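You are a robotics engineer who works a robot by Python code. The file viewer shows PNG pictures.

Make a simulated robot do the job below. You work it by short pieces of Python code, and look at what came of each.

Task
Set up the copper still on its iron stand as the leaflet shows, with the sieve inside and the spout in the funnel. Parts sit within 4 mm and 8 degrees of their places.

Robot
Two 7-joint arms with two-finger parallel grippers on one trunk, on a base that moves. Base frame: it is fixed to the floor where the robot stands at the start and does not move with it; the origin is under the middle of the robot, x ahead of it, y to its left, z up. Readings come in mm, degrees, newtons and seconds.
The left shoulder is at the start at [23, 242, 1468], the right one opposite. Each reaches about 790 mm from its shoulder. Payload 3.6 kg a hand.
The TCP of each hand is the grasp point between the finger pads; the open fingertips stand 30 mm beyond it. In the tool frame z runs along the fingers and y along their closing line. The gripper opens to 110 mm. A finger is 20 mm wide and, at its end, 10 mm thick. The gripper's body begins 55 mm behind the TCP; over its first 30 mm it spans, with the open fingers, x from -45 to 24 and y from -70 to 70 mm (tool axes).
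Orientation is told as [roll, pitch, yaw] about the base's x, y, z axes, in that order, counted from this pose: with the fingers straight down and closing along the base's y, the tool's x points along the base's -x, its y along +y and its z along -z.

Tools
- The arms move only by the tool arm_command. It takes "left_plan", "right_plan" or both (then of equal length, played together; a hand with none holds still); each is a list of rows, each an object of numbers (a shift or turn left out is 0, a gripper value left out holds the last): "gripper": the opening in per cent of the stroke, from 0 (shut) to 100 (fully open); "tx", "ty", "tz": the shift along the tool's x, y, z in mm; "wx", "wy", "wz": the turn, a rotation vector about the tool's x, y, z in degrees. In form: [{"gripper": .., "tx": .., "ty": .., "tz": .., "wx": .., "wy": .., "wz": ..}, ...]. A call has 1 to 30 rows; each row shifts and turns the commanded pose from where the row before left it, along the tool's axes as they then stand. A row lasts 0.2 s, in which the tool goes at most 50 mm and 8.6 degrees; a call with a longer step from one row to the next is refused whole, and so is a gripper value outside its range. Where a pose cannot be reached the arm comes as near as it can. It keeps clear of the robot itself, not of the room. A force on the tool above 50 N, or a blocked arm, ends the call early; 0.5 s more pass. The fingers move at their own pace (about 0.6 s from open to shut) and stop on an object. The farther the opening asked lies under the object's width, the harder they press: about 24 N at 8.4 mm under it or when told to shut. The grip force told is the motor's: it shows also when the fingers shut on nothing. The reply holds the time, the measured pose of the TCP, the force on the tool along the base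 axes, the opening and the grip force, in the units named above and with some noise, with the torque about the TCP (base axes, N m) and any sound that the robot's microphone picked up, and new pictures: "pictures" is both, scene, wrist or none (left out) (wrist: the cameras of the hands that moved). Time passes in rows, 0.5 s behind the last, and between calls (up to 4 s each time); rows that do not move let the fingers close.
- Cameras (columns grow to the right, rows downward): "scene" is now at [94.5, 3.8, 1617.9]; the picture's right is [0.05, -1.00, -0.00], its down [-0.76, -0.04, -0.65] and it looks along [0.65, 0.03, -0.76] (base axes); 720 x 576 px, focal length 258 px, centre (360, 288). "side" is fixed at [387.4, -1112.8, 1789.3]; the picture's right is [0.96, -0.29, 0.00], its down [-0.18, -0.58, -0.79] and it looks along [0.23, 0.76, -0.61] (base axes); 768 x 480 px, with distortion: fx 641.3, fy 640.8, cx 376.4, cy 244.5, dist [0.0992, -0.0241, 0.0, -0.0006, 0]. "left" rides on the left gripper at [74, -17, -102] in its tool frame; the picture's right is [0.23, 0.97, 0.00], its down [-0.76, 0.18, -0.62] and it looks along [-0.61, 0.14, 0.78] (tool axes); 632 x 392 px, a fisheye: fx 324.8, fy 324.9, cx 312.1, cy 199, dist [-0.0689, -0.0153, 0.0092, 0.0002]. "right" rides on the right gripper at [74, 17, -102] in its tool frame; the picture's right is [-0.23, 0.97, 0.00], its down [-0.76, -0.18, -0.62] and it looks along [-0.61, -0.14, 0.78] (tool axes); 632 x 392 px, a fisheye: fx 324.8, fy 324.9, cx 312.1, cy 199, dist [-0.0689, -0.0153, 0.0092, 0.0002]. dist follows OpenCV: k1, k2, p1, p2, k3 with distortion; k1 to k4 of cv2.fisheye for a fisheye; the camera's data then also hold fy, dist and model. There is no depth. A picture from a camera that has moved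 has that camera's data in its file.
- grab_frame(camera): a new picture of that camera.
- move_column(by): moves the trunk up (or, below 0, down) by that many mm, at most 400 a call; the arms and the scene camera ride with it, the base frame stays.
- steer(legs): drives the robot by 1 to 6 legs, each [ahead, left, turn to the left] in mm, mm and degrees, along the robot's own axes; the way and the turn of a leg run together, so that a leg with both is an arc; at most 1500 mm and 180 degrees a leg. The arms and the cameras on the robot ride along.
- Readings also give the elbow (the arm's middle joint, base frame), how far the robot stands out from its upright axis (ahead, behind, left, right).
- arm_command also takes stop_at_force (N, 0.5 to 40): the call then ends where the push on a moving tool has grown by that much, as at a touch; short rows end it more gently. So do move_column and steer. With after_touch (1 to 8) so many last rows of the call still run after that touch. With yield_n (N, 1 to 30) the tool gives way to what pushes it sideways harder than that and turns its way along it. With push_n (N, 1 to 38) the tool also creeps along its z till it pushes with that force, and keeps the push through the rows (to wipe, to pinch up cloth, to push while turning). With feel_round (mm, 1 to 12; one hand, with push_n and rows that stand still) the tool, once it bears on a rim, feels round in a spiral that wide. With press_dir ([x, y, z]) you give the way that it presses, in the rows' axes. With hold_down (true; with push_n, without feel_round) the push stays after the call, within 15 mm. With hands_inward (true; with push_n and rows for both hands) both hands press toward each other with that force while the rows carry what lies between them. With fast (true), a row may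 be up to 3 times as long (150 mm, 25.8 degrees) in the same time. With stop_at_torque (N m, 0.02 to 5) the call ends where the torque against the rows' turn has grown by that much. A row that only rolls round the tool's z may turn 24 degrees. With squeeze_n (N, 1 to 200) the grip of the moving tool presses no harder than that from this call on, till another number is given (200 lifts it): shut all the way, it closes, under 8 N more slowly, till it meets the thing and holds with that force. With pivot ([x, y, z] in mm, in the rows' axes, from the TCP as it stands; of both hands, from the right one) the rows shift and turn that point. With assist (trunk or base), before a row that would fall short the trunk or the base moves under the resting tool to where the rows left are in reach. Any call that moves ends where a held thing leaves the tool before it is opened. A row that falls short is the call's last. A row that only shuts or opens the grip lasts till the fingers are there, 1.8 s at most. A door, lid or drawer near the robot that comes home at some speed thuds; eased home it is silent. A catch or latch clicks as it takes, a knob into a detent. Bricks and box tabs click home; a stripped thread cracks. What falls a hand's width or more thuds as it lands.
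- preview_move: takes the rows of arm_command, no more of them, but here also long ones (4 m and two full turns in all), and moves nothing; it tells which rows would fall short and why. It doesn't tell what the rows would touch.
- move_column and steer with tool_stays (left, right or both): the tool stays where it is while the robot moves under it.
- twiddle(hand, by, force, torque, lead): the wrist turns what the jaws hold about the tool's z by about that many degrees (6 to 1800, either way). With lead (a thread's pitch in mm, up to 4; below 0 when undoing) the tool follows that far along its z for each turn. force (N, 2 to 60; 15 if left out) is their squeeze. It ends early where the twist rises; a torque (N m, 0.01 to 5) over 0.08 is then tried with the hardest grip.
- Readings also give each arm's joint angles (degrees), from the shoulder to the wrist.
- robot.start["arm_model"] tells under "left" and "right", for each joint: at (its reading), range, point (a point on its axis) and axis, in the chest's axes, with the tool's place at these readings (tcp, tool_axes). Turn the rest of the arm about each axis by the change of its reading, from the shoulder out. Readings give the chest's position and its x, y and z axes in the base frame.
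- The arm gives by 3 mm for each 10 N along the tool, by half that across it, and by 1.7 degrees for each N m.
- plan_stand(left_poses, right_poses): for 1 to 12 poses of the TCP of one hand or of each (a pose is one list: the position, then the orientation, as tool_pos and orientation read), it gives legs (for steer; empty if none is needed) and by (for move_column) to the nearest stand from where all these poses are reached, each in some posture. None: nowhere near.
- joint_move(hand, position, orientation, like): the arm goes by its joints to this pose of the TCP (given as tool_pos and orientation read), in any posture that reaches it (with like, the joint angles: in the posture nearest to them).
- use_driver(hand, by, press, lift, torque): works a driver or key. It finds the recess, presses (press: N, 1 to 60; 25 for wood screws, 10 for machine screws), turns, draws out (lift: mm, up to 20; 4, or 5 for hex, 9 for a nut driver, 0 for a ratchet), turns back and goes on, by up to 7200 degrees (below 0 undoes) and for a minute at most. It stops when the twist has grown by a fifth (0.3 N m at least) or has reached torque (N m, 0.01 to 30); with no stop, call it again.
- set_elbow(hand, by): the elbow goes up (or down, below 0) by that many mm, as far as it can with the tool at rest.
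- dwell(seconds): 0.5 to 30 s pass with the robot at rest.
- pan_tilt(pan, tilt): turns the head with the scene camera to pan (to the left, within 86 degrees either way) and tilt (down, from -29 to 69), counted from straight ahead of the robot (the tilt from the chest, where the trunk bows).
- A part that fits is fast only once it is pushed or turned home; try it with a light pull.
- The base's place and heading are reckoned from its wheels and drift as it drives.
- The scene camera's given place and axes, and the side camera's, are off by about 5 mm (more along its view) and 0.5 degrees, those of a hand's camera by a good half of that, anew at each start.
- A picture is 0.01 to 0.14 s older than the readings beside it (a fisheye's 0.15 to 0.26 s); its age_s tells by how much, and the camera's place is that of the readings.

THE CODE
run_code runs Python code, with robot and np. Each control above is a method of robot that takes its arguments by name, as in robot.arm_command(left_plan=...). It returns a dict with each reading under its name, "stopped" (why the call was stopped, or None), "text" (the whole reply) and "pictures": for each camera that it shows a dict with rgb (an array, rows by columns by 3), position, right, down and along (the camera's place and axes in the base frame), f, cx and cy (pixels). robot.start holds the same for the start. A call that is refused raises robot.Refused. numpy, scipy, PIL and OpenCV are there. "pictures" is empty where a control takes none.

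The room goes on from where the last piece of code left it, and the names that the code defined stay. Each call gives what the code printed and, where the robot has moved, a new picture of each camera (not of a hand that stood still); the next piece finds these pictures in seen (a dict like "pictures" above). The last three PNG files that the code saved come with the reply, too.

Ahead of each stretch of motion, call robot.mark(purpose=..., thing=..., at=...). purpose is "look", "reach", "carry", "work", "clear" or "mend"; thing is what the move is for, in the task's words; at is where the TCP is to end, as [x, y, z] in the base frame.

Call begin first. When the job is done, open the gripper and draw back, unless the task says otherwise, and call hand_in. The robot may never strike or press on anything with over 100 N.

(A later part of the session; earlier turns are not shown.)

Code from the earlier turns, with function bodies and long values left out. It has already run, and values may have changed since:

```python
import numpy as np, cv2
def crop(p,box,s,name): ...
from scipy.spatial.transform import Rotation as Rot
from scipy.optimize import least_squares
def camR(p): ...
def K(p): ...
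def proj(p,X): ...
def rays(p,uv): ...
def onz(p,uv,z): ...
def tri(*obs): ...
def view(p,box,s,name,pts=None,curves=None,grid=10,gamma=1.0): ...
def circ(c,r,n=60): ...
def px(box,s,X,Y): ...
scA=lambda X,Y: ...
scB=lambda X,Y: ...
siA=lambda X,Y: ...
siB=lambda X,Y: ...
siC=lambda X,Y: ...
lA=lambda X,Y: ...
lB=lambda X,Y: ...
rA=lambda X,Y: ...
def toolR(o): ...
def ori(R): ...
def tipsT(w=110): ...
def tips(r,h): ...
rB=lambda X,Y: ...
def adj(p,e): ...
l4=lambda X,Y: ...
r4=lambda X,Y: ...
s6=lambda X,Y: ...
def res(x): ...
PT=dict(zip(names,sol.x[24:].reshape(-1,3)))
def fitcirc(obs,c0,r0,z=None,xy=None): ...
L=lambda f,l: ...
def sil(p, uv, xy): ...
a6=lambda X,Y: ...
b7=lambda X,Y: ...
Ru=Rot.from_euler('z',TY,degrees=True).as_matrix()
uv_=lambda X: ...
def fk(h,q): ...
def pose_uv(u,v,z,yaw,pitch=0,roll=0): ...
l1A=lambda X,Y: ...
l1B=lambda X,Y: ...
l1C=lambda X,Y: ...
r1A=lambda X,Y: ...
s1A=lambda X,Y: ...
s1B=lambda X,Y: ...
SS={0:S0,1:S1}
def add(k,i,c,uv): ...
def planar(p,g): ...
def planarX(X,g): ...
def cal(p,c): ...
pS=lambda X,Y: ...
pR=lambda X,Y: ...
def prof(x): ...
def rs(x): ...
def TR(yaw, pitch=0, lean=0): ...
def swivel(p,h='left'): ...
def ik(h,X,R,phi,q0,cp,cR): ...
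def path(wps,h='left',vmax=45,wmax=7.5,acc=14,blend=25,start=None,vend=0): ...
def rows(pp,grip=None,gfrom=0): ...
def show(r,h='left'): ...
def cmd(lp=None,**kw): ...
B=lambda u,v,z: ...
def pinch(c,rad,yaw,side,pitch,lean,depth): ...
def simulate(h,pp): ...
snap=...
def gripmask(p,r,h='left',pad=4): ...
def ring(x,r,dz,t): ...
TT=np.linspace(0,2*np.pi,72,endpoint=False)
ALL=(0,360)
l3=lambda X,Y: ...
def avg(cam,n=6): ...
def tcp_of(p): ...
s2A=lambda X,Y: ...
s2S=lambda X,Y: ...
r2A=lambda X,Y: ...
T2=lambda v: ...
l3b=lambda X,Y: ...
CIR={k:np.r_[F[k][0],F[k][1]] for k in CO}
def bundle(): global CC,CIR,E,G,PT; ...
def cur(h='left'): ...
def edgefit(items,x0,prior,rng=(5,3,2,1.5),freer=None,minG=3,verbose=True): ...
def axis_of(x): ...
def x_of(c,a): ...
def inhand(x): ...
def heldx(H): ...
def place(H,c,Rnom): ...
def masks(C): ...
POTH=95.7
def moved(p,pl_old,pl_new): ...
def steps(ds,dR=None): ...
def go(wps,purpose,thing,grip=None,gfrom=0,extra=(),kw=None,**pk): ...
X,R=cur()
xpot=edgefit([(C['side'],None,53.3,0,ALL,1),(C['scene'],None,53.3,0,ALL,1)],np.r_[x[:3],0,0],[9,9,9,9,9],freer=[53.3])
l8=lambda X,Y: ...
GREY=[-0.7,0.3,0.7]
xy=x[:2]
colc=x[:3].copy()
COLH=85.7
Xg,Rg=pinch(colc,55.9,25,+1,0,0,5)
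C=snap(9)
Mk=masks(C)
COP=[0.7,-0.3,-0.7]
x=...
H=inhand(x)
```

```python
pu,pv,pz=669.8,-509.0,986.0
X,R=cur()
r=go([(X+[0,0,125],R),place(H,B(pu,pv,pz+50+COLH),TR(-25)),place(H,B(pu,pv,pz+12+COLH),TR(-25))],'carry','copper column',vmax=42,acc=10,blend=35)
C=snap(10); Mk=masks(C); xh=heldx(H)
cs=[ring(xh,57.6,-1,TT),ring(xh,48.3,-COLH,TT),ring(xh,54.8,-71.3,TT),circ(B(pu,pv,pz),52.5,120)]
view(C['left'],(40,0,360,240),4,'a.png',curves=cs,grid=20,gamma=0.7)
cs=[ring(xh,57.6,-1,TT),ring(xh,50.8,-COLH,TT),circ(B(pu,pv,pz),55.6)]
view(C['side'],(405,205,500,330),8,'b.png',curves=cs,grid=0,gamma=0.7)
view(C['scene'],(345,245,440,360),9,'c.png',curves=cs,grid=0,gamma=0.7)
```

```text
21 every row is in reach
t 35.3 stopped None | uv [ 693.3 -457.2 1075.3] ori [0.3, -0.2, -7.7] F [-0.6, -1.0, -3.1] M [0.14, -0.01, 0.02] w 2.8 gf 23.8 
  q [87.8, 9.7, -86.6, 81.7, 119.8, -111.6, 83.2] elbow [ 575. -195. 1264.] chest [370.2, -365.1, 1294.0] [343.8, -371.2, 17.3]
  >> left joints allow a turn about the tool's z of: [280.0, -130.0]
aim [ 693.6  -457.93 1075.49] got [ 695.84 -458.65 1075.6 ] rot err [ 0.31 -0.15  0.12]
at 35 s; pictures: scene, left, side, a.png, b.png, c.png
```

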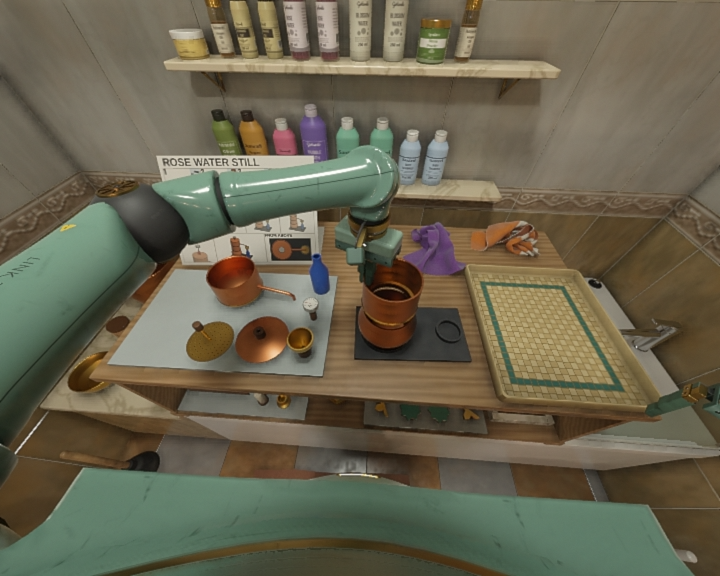

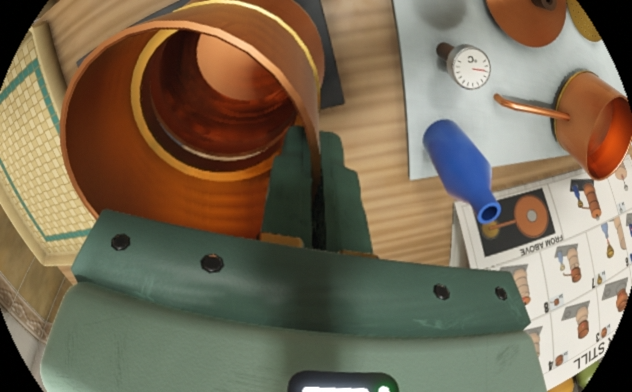

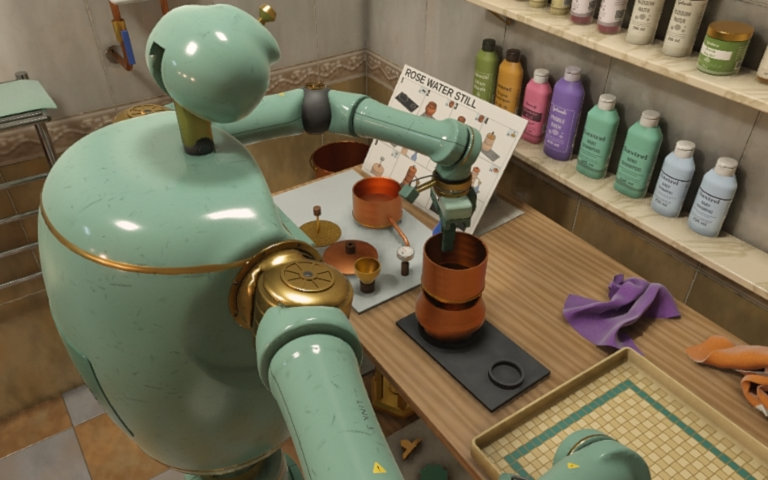

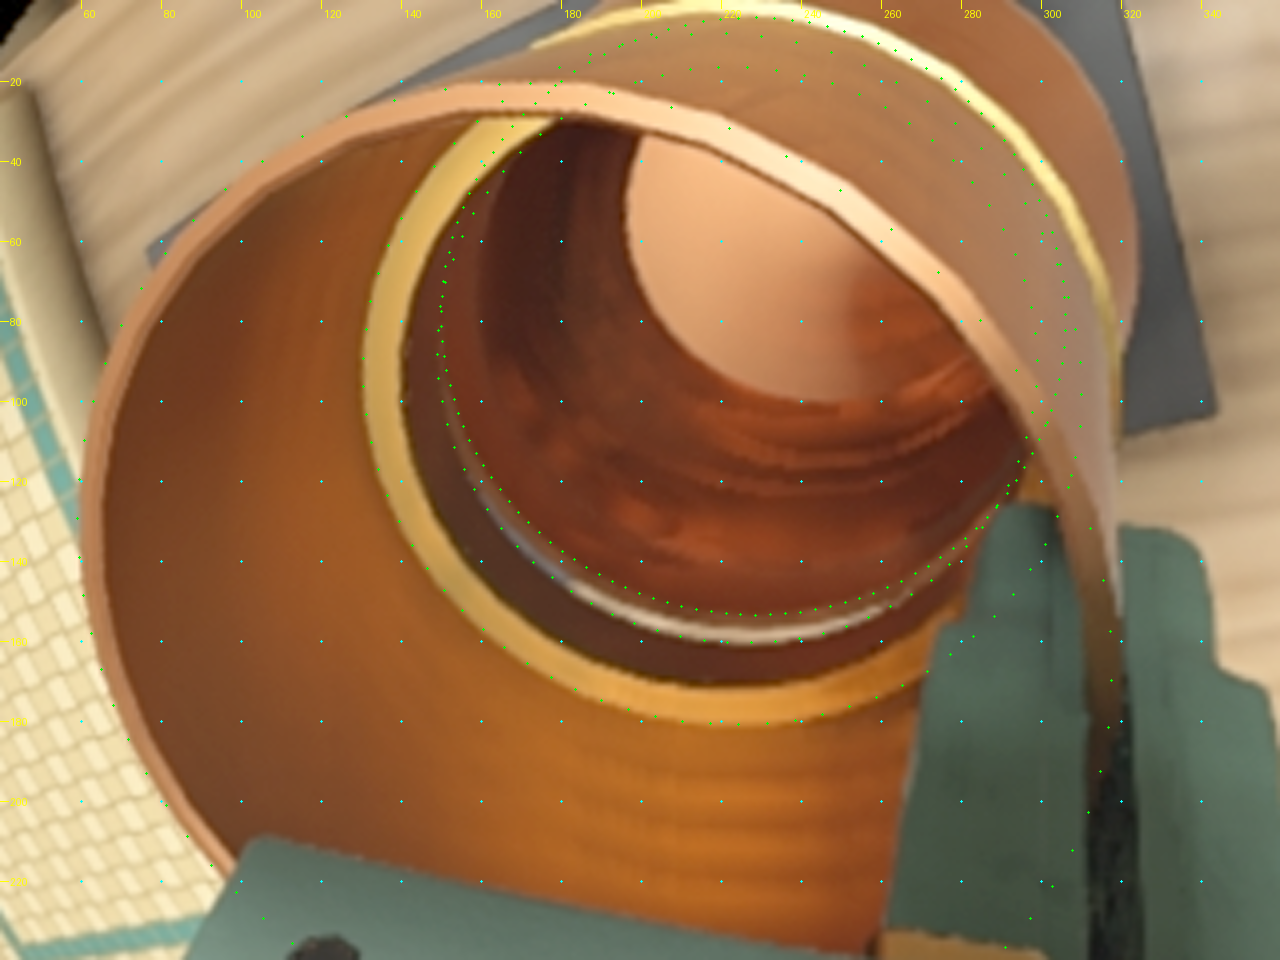

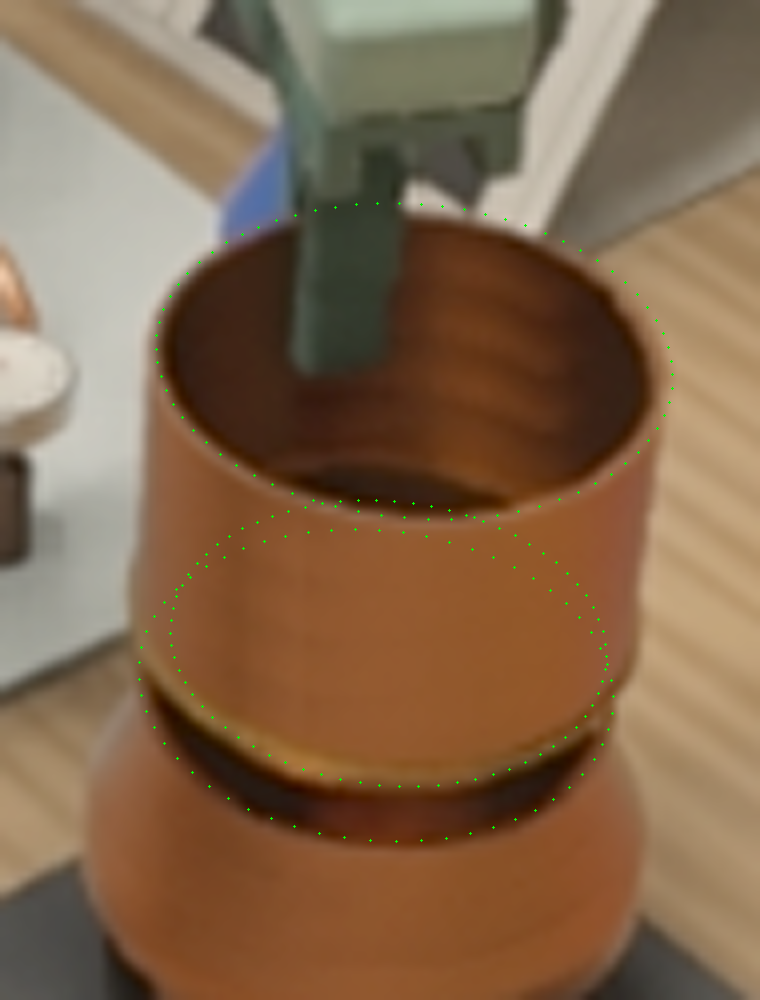

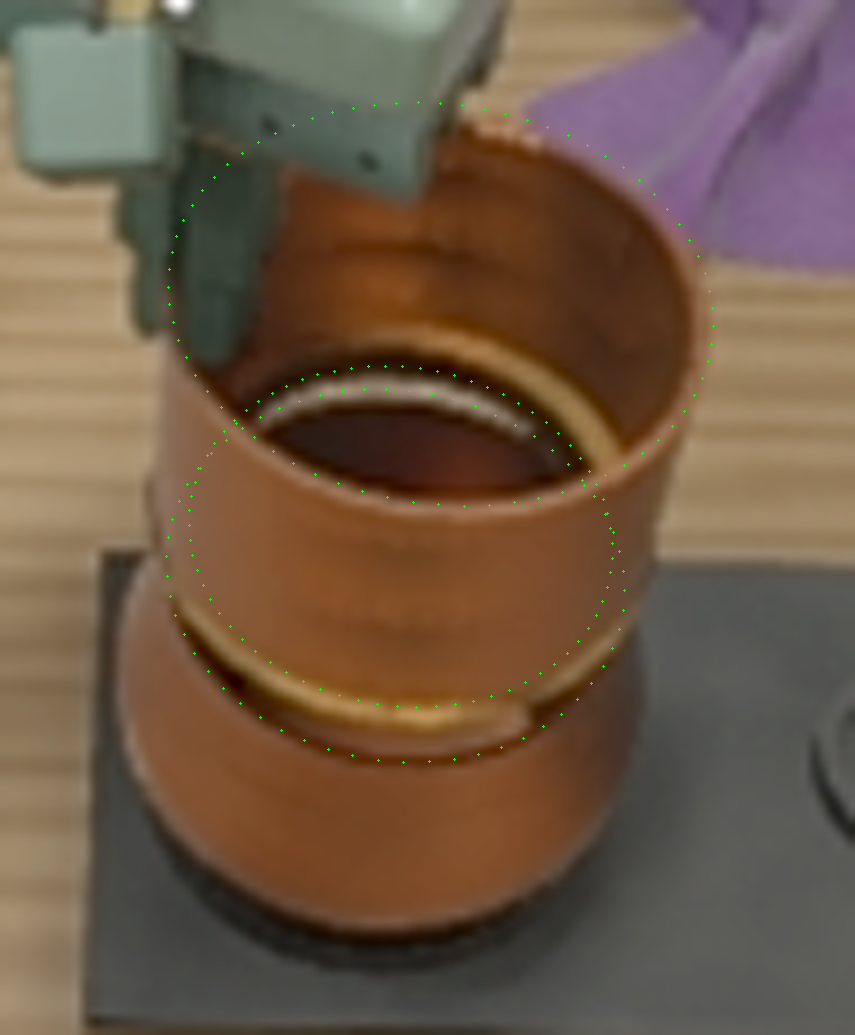

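```python
print('pot in hand cam'); xp=edgefit([(C['left'],Mk['left'],48.4,-POTH+3,(110,200),-1),(C['left'],Mk['left'],52.3,0,(150,205),1)],np.r_[B(pu+2,pv,pz+1),0,0],[9,9,1,.01,.01],rng=(4,3,2,1.5),minG=8)
print('column foot in hand cam',uv_(xh[:3]-COLH*axis_of(xh)))
print('column in fixed cams'); xc=edgefit([(C['side'],Mk['side'],55.0,0,ALL,1),(C['scene'],Mk['scene'],55.0,0,ALL,1)],xh+np.r_[B(-2,0,-1),0,0],[9,9,9,.01,.01],freer=[55.0])
print('foot',uv_(xc[:3]-COLH*axis_of(xc)),'pot',uv_(xpot[:3]))
print([SS[i]['scene']['position'] for i in (2,3,4,5,6,7,8,9,10)])
view(C['left'],(300,0,632,240),4,'a.png',pts=np.array(list(PT.values())),grid=20,gamma=0.8)
view(C['left'],(100,0,340,200),5,'b.png',curves=[ring(xp,48.4,-POTH+3,TT),ring(xp,52.3,0,TT)],grid=20,gamma=0.7)
```

```text
pot in hand cam
fit uv [ 670.5 -508.7  989.6] lean(u,v) deg [ 0. -0.] dr [] [(30, 0.26), (13, 0.62)]
column foot in hand cam [ 672.35 -509.35  997.77]
column in fixed cams
fit uv [ 670.9 -508.5 1081.5] lean(u,v) deg [-0.1 -0.3] dr [0.12] [(96, 0.21), (68, 0.18)]
foot [ 671.11 -508.01  995.77] pot [ 669.94 -509.02  985.24]
[array([ 460.9, -332.9, 1444.5]), array([ 461.8, -332.6, 1439.9]), array([ 462. , -332.5, 1439.9]), array([ 461.9, -332.9, 1441.8]), array([ 461.6, -332.9, 1441.8]), array([ 461.5, -332.9, 1441.9]), array([ 461.4, -332.5, 1441.3]), array([ 461.5, -332.5, 1441.3]), array([ 461.6, -333.1, 1442.8])]
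at 35 s; pictures: a.png, b.png
```

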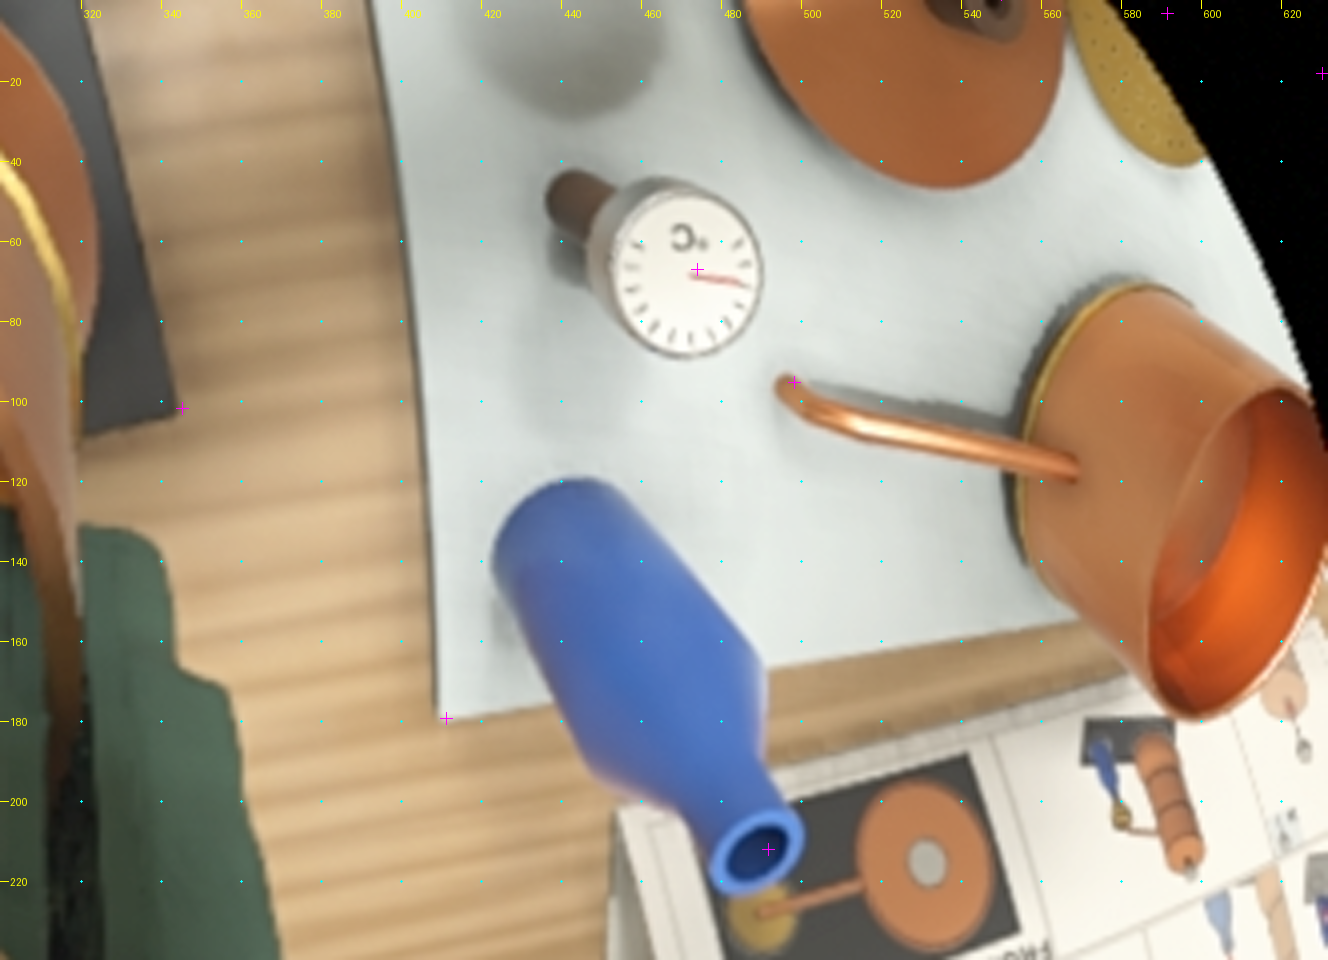

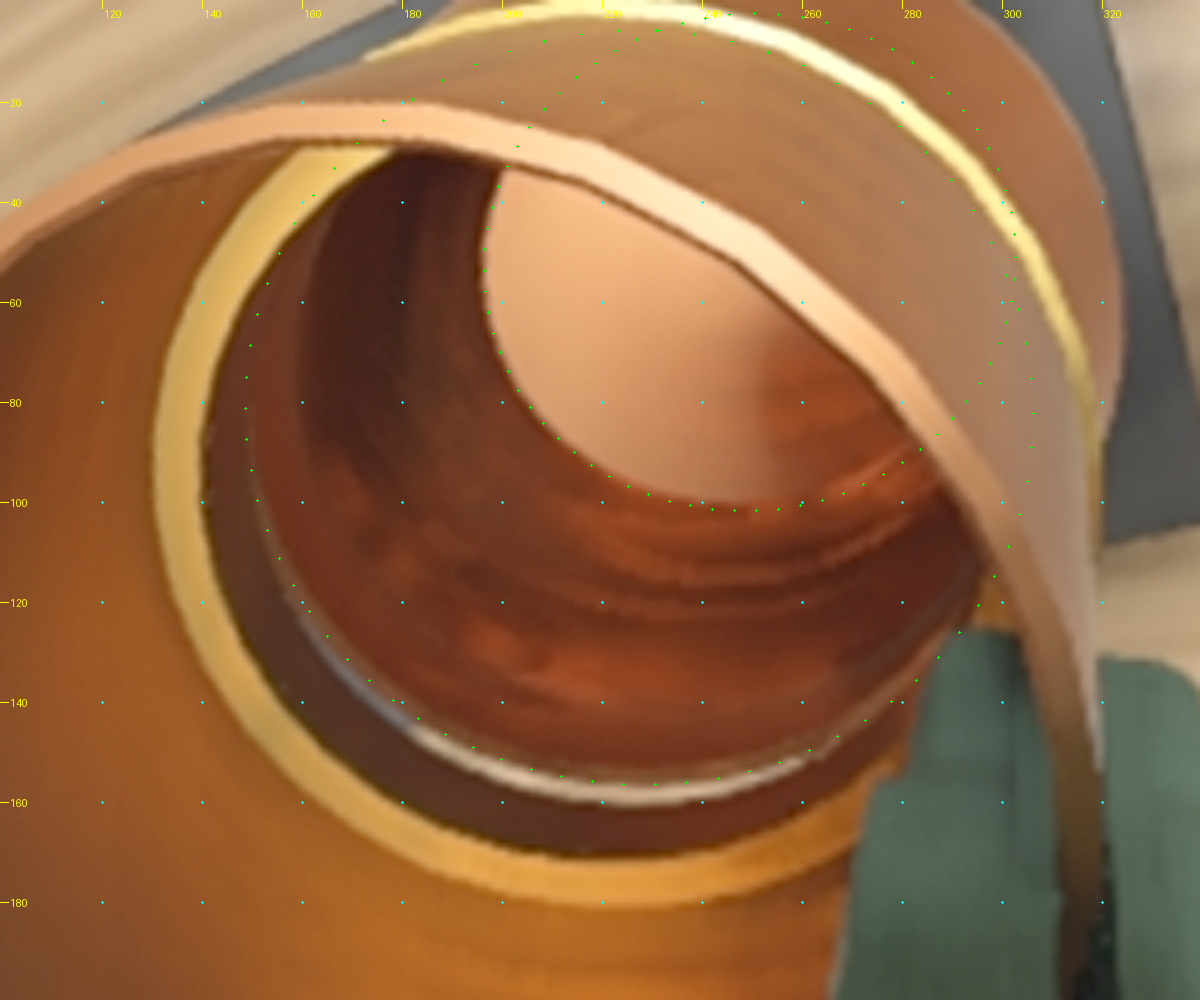

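```python
def relocal(p,lm):
    def f(e):
        q=adj(p,e); return np.r_[np.concatenate([(proj(q,PT[k])[0]-uv)/0.4 for k,uv in lm.items()]),e/[1.2,1.2,1.2,.12,.12,.12]]
    s=least_squares(f,np.zeros(6),loss='soft_l1'); q=adj(p,s.x); print('relocal shift',uv_(q['position']-p['position']),'rot',s.x[3:],'res',(s.fun[:-6]*0.4).round(1))
    Q=camR(q)@camR(p).T
    return q,(lambda X:q['position']+Q@(X-p['position']))
f=lambda X,Y:px((300,0),4,X,Y)
q,Tm=relocal(C['left'],dict(stBL=f(176,411),matBR=f(438,720),thermo=f(689,275),bottletop=f(758,852)))
foot_h=uv_(Tm(xh[:3]-COLH*axis_of(xh))); foot_f=uv_(xc[:3]-COLH*axis_of(xc)); print(foot_h,foot_f)
d=np.array([669.9,-509.0])-(foot_h[:2]+foot_f[:2])/2; print(d)
assert np.abs(d).max()<2.5
X,R=cur(); z0=r['left_tool_pos'][2]
robot.mark(purpose='carry',thing='copper column',at=list((X+B(d[0],d[1],-21)).round()))
r=cmd(steps([(d[0]*.6,d[1]*.6,-4),(d[0]*.4,d[1]*.4,-3)]+[(0,0,-2)]*5+[(0,0,-1.3)]*7),stop_at_force=4)
print('sank',z0-r['left_tool_pos'][2],X[2]-cur()[0][2])
C=snap(11); Mk=masks(C)
xc2=edgefit([(C['side'],Mk['side'],55.0,0,ALL,1),(C['scene'],Mk['scene'],55.0,0,ALL,1)],heldx(H)+np.r_[0,0,-1,0,0],[9,9,9,9,9],freer=[55.0])
view(C['side'],(405,205,500,330),8,'b.png',grid=0,gamma=0.7)
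```

```text
relocal shift [-1.14  1.1   1.04] rot [-0.01  0.15 -0.06] res [-0.1  0.2  0.3  0.  -0.1 -0.3  0.1  0.1]
[ 671.45 -507.9   998.74] [ 671.11 -508.01  995.77]
[-1.38 -1.04]
t 38.8 stopped stopped in row 14 (left hand): the force on the tool changed by as much as was asked; the commanded pose now lies on the row's line, as far along as the tool got | uv [ 693.8 -458.9 1052.5] ori [0.0, -0.2, -7.5] F [0.8, 0.0, -1.5] M [-0.01, -0.06, 0.0] w 2.8 gf 24.2 
  q [85.1, 9.7, -87.1, 81.3, 116.2, -109.4, 81.8] elbow [ 576. -193. 1247.] chest [370.0, -364.9, 1294.0] [343.8, -371.2, 17.3]
  >> left joints allow a turn about the tool's z of: [270.0, -130.0]
  >> stopped in row 14 (left hand): the force on the tool changed by as much as was asked; the commanded pose now lies on the row's line, as far along as the tool got
sank 22.799999999999955 24.728720386940722
fit uv [ 670.1 -508.1 1058.1] lean(u,v) deg [ 0.9 -0.6] dr [0.81] [(96, 0.15), (68, 0.19)]
at 39 s; pictures: scene, left, side, b.png
```

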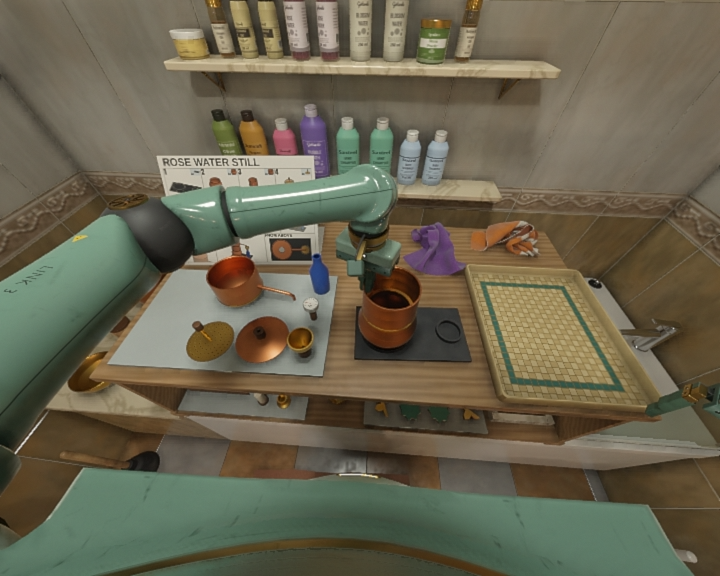

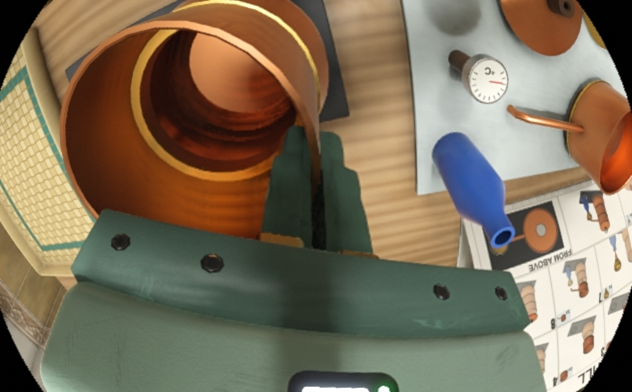

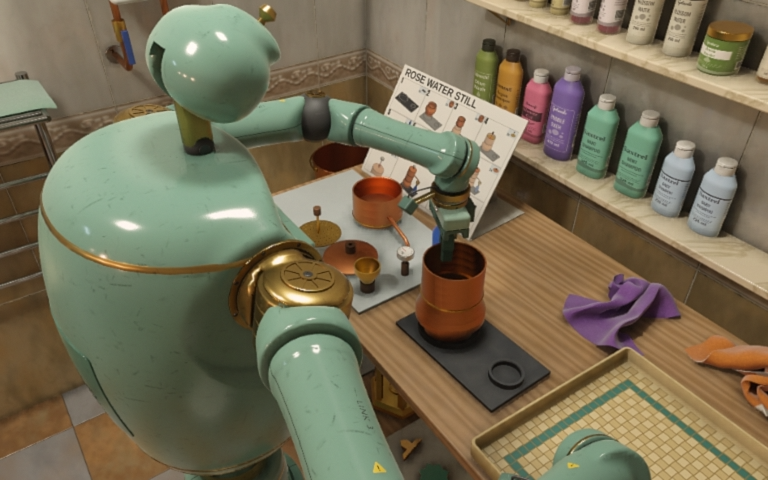

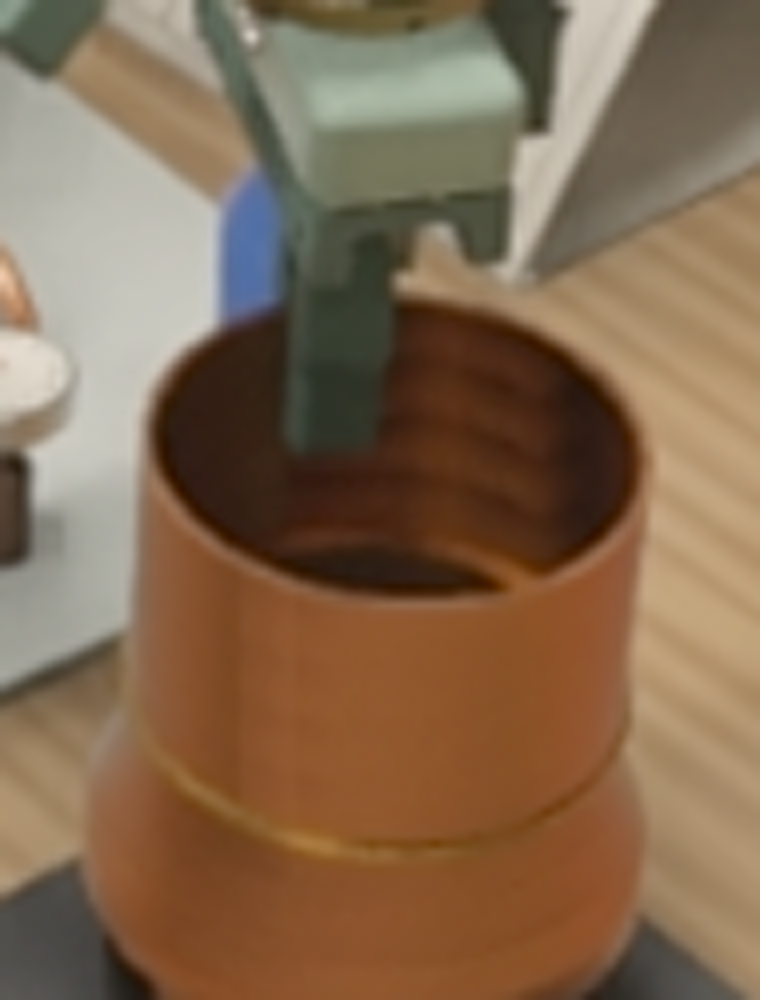

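```python
X,R=cur()
robot.mark(purpose='clear',thing='copper column',at=list((X+[0,0,70]).round()))
r=cmd([{'tz':0.3,'gripper':38/1.1},{'tx':0}])
C=snap(12); Mk=masks(C)
sv=PT['sieveknob'].copy(); Rg=TR(12); Xg=sv+[0,0,0]
X,R=cur()
r=go([(X+[0,0,80],R),(Xg+[0,0,110],Rg),(Xg+[0,0,55],Rg)],'reach','sieve',blend=30)
C=snap(13); Mk=masks(C)
xcol=edgefit([(C['side'],None,55.0,0,ALL,1),(C['scene'],None,55.0,0,ALL,1)],np.r_[xc2[:3],0,0],[9,9,9,9,9],freer=[55.0])
xs=edgefit([(C['left'],Mk['left'],53.8,0,ALL,[-0.3,-0.1,0.9])],np.r_[CIR['sieve'][:3],0,0],[9,9,0.1,.01,.01],freer=[53.8])
view(C['left'],(200,0,460,200),5,'a.png',curves=[ring(xs,53.8+xs[5],0,TT),ring(xs,8.2,72.2,TT[::3])],pts=np.array(list(PT.values())),grid=20)
view(C['side'],(405,225,500,350),8,'b.png',curves=[ring(xcol,55+xcol[5],0,TT)],grid=0,gamma=0.7)
view(C['scene'],(345,245,440,360),9,'c.png',curves=[ring(xcol,55+xcol[5],0,TT)],grid=0,gamma=0.7)
```

```text
t 39.6 stopped None | uv [ 692.7 -457.6 1050. ] ori [0.0, -0.2, -7.5] F [-0.3, -0.7, -0.4] M [0.01, 0.02, -0.02] w 37.6 gf 0.0 
  q [85.0, 9.7, -87.2, 81.4, 116.1, -109.3, 81.8] elbow [ 573. -196. 1245.] chest [370.0, -364.9, 1294.0] [343.8, -371.2, 17.3]
  >> left joints allow a turn about the tool's z of: [270.0, -130.0]
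15 every row is in reach
t 43.1 stopped None | uv [ 618.3  -90.  1018. ] ori [0.0, 0.0, 29.4] F [-0.8, -0.2, 0.3] M [0.0, -0.02, 0.03] w 37.6 gf 0.1 
  q [79.7, 72.3, -89.0, 112.0, 110.3, -95.9, 81.6] elbow [ 385.   72. 1262.] chest [369.7, -364.8, 1294.1] [343.8, -371.2, 17.3]
  >> left joints allow a turn about the tool's z of: [250.0, -90.0]
aim [ 620.13  -90.78 1016.94] got [ 617.68  -90.61 1019.07] rot err [0.08 0.06 0.15]
fit uv [ 669.9 -508.4 1057.1] lean(u,v) deg [2.2 0.4] dr [0.68] [(117, 0.29), (114, 0.2)]
fit uv [620.9 -92.  889.7] lean(u,v) deg [-0. -0.] dr [0.93] [(99, 0.36)]
at 43 s; pictures: scene, left, side, a.png, b.png, c.png
```

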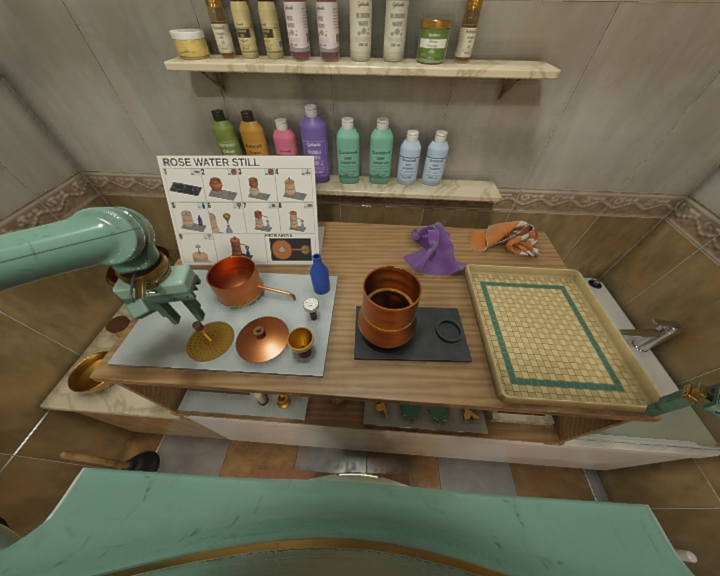

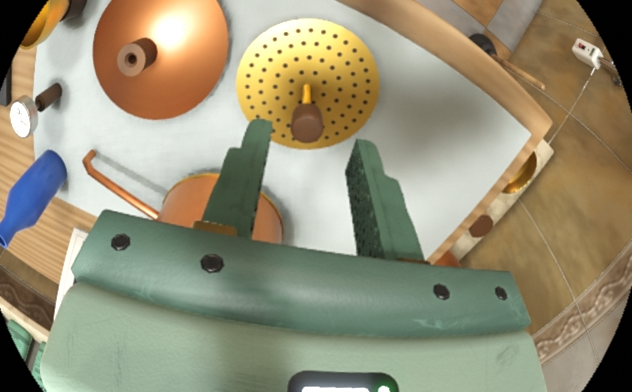

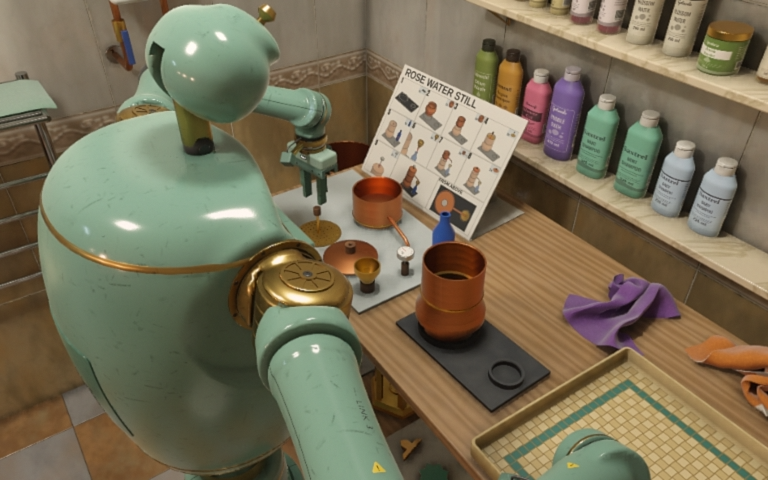

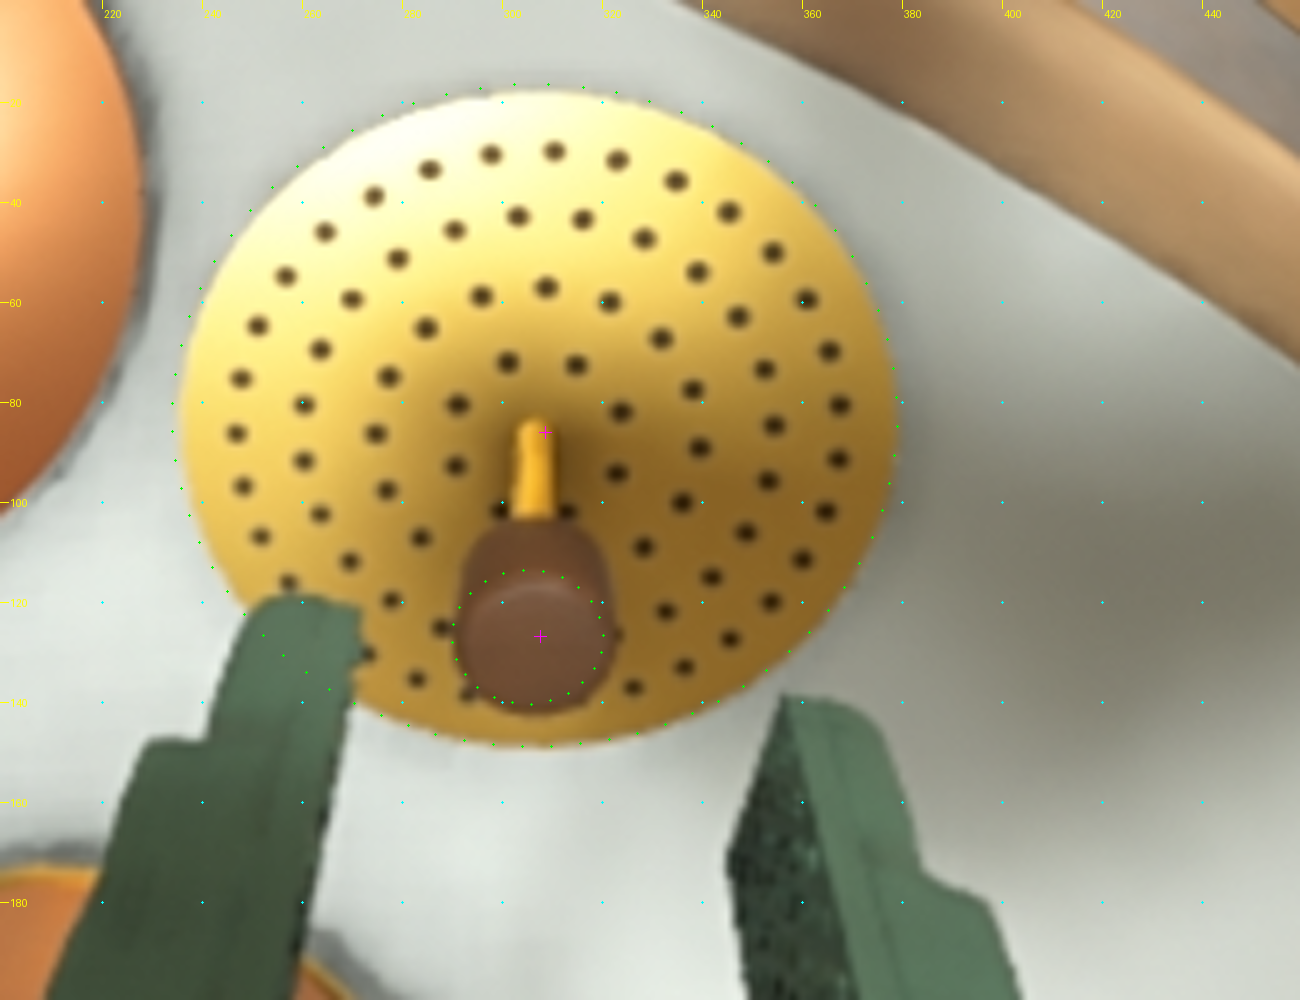

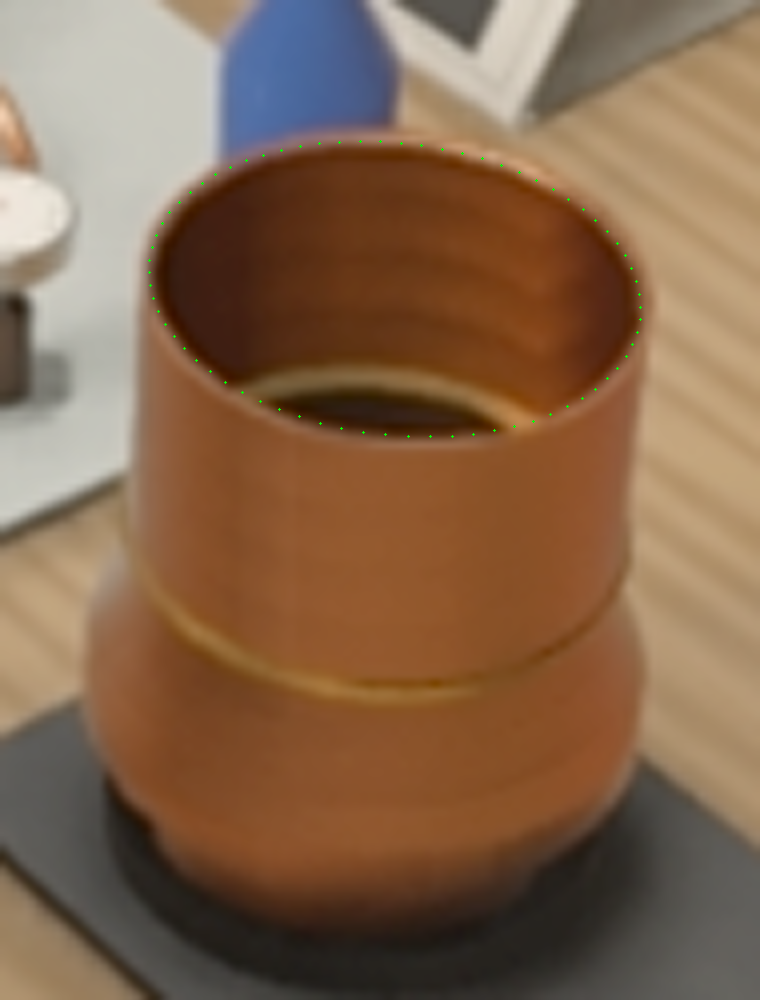

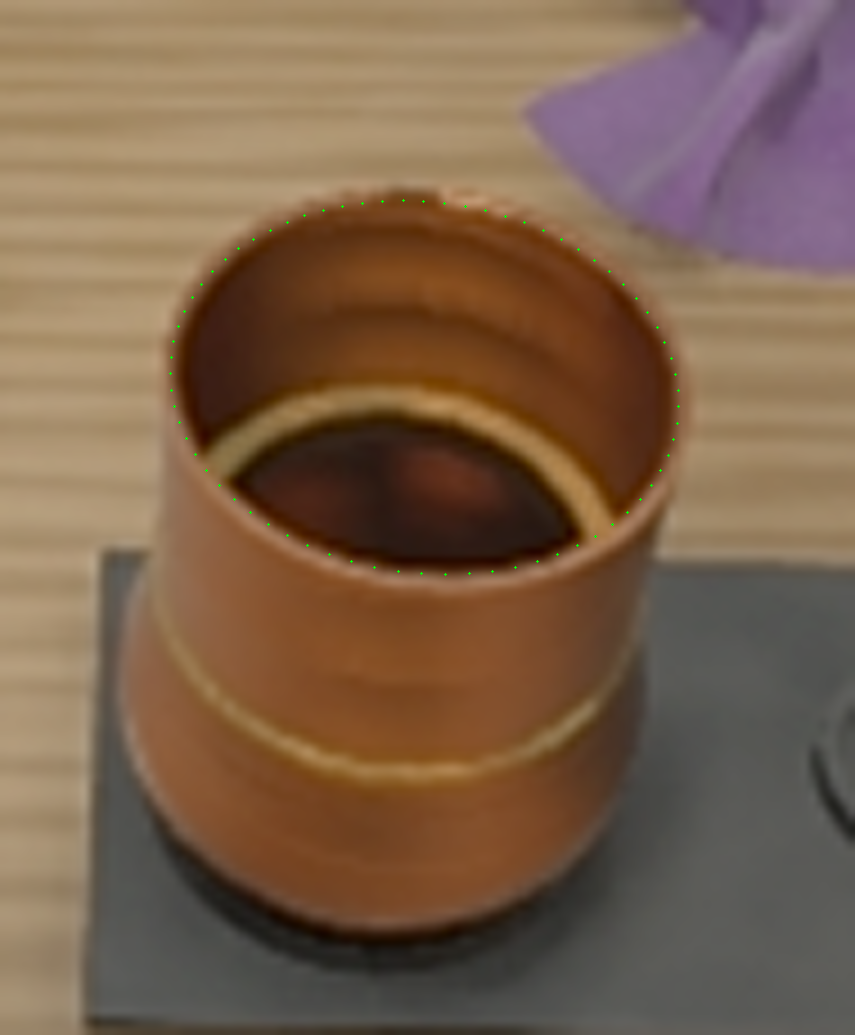

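```python
f=lambda X,Y:px((200,0),5,X,Y)
kn=onz(C['left'],f(537,645),963)[0]; print(uv_(kn))
Xg=np.r_[(kn[:2]+xs[:2])/2,962]
r=go([(Xg,Rg)],'reach','sieve',extra=[{'tx':0},{'gripper':0},{'tx':0}],acc=10)
C=snap(14); Mk=masks(C)
xs=edgefit([(C['left'],Mk['left'],53.8,0,ALL,0)],np.r_[Xg[:2],889.7,0,0],[9,9,1,.01,.01],freer=[53.8])
view(C['left'],(190,10,440,230),5,'a.png',curves=[ring(xs,53.8+xs[5],0,TT),ring(xs,8.2,72.2,TT[::3])],grid=20)
```

```text
[620.74 -90.94 963.  ]
8 every row is in reach
t 45.0 stopped None | uv [622.3 -92.2 961. ] ori [0.0, 0.2, 29.5] F [0.0, 1.1, 0.2] M [-0.07, -0.02, 0.04] w 17.0 gf 23.8 
  q [72.6, 68.9, -90.3, 106.9, 101.9, -87.0, 77.7] elbow [ 395.   64. 1242.] chest [369.8, -364.7, 1294.0] [343.8, -371.2, 17.3]
  >> left_mean force: [-0.08, 0.43, 0.0]
  >> right_mean force: [-0.15, 0.14, -0.04]
  >> left joints allow a turn about the tool's z of: [250.0, -90.0]
aim [620.83 -91.47 962.  ] got [623.18 -93.05 961.22] rot err [-0.03  0.06  0.14]
fit uv [621.8 -93.3 889.7] lean(u,v) deg [ 0. -0.] dr [0.32] [(88, 0.23)]
at 45 s; pictures: scene, left, side, a.png
```

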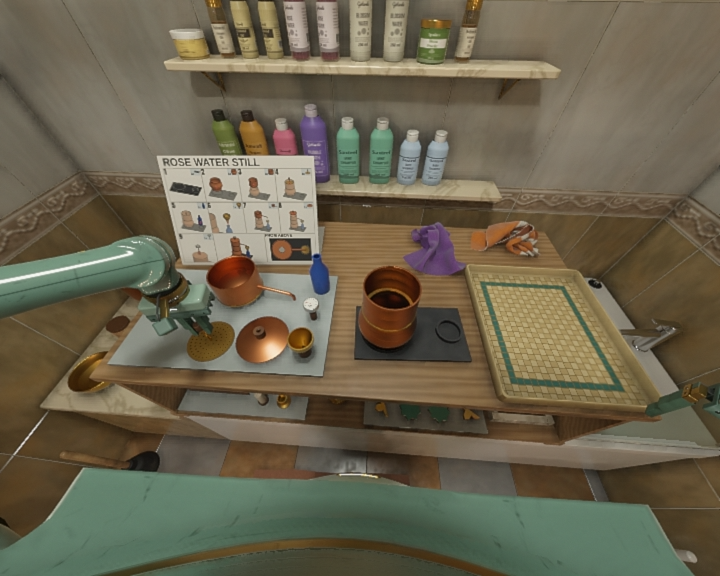

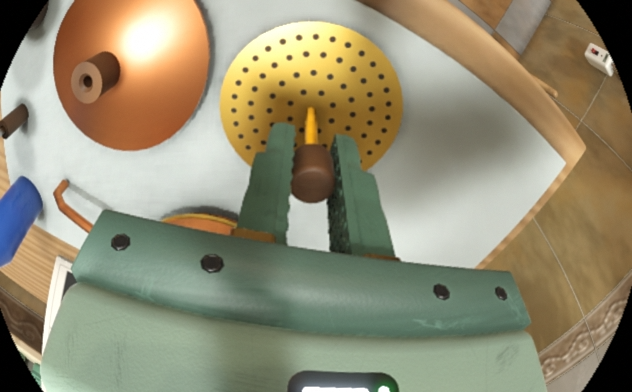

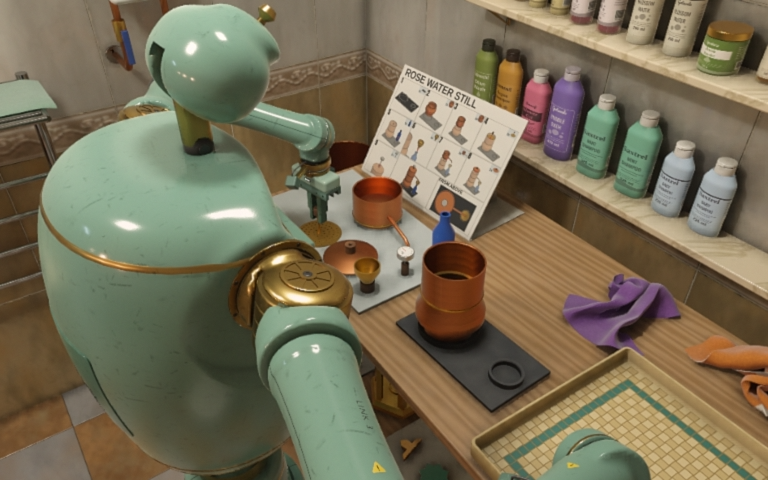

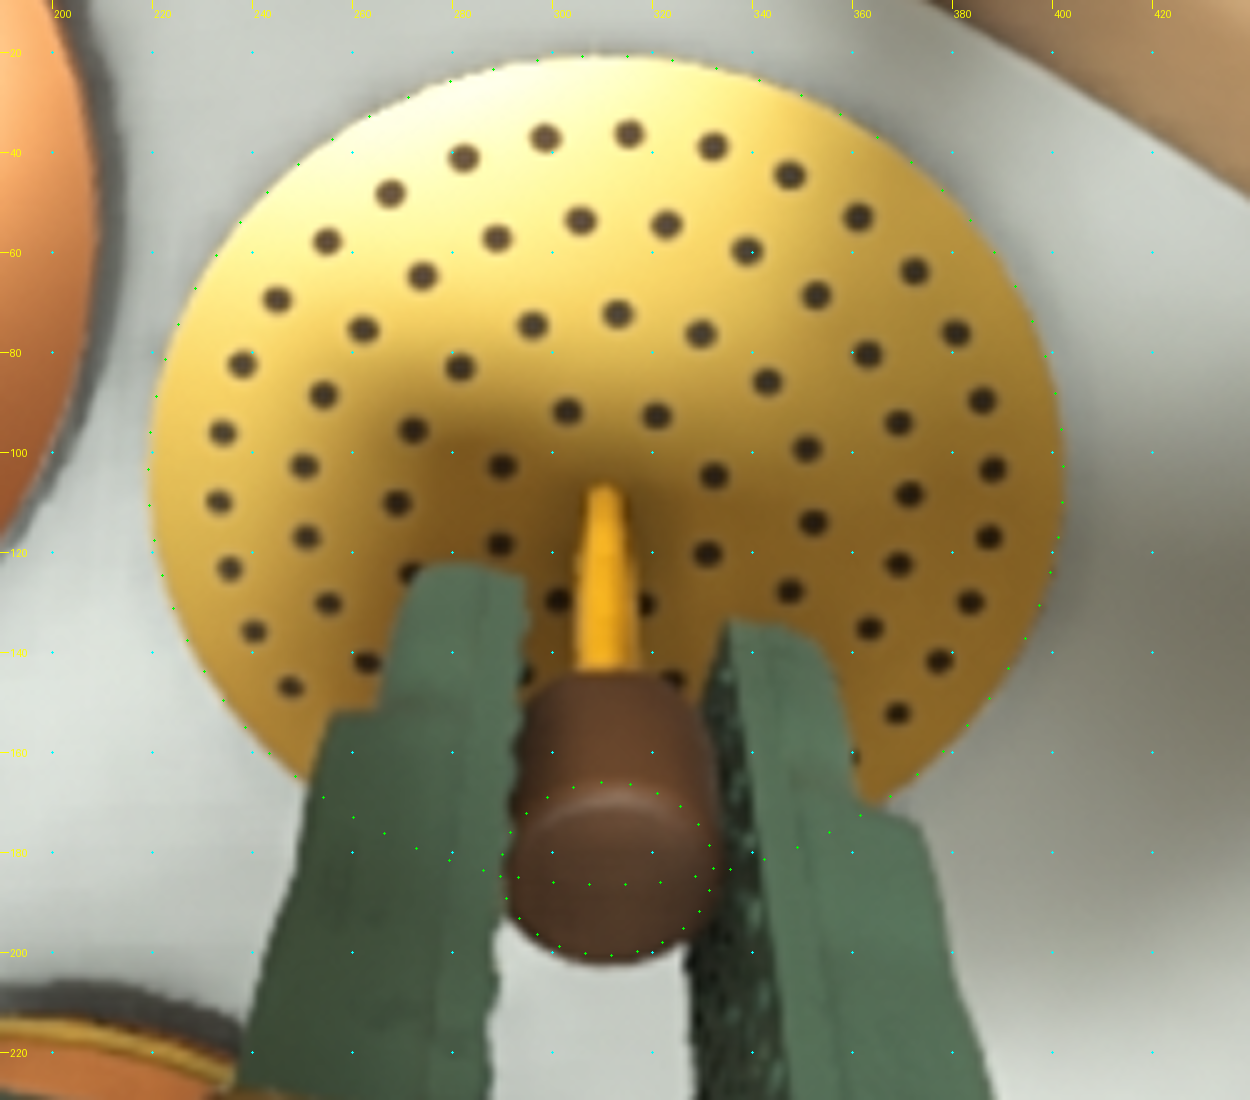

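```python
H=inhand(xs); print(H)
cu,cv,cz=669.9,-508.5,1058.0
X,R=cur(); SV=3.4
r=go([(X+[0,0,100],R),place(H,B(655,-375,cz+45+SV),TR(-15)),place(H,B(cu,cv,cz+45+SV),TR(-25)),place(H,B(cu,cv,cz+9+SV),TR(-25))],'carry','sieve',vmax=42,acc=10,blend=35)
C=snap(15); Mk=masks(C); xh=heldx(H)
cs=[ring(xh,54.1,0,TT),circ(B(cu,cv,cz),57.6,120)]
view(C['left'],(190,0,440,220),5,'a.png',curves=cs,grid=20,gamma=0.8)
view(C['side'],(405,205,500,300),10,'b.png',curves=cs,grid=0,gamma=0.7)
view(C['scene'],(345,235,440,330),10,'c.png',curves=cs,grid=0,gamma=0.7)
```

```text
(array([ 1.28,  0.1 , 71.5 ]), array([ 0., -0., -1.]))
18 every row is in reach
t 49.1 stopped None | uv [ 667.9 -507.7 1142.2] ori [0.0, 0.3, -7.9] F [-0.5, 0.6, -0.8] M [0.0, -0.02, 0.01] w 17.0 gf 24.0 
  q [97.3, 2.3, -87.0, 79.4, 131.1, -115.1, 90.4] elbow [ 578. -233. 1312.] chest [370.1, -364.8, 1293.6] [343.8, -371.2, 17.3]
  >> left joints allow a turn about the tool's z of: [290.0, -120.0]
aim [ 671.1  -509.14 1141.9 ] got [ 668.32 -509.25 1141.52] rot err [ 0.09  0.13 -0.25]
at 49 s; pictures: scene, left, side, a.png, b.png, c.png
```

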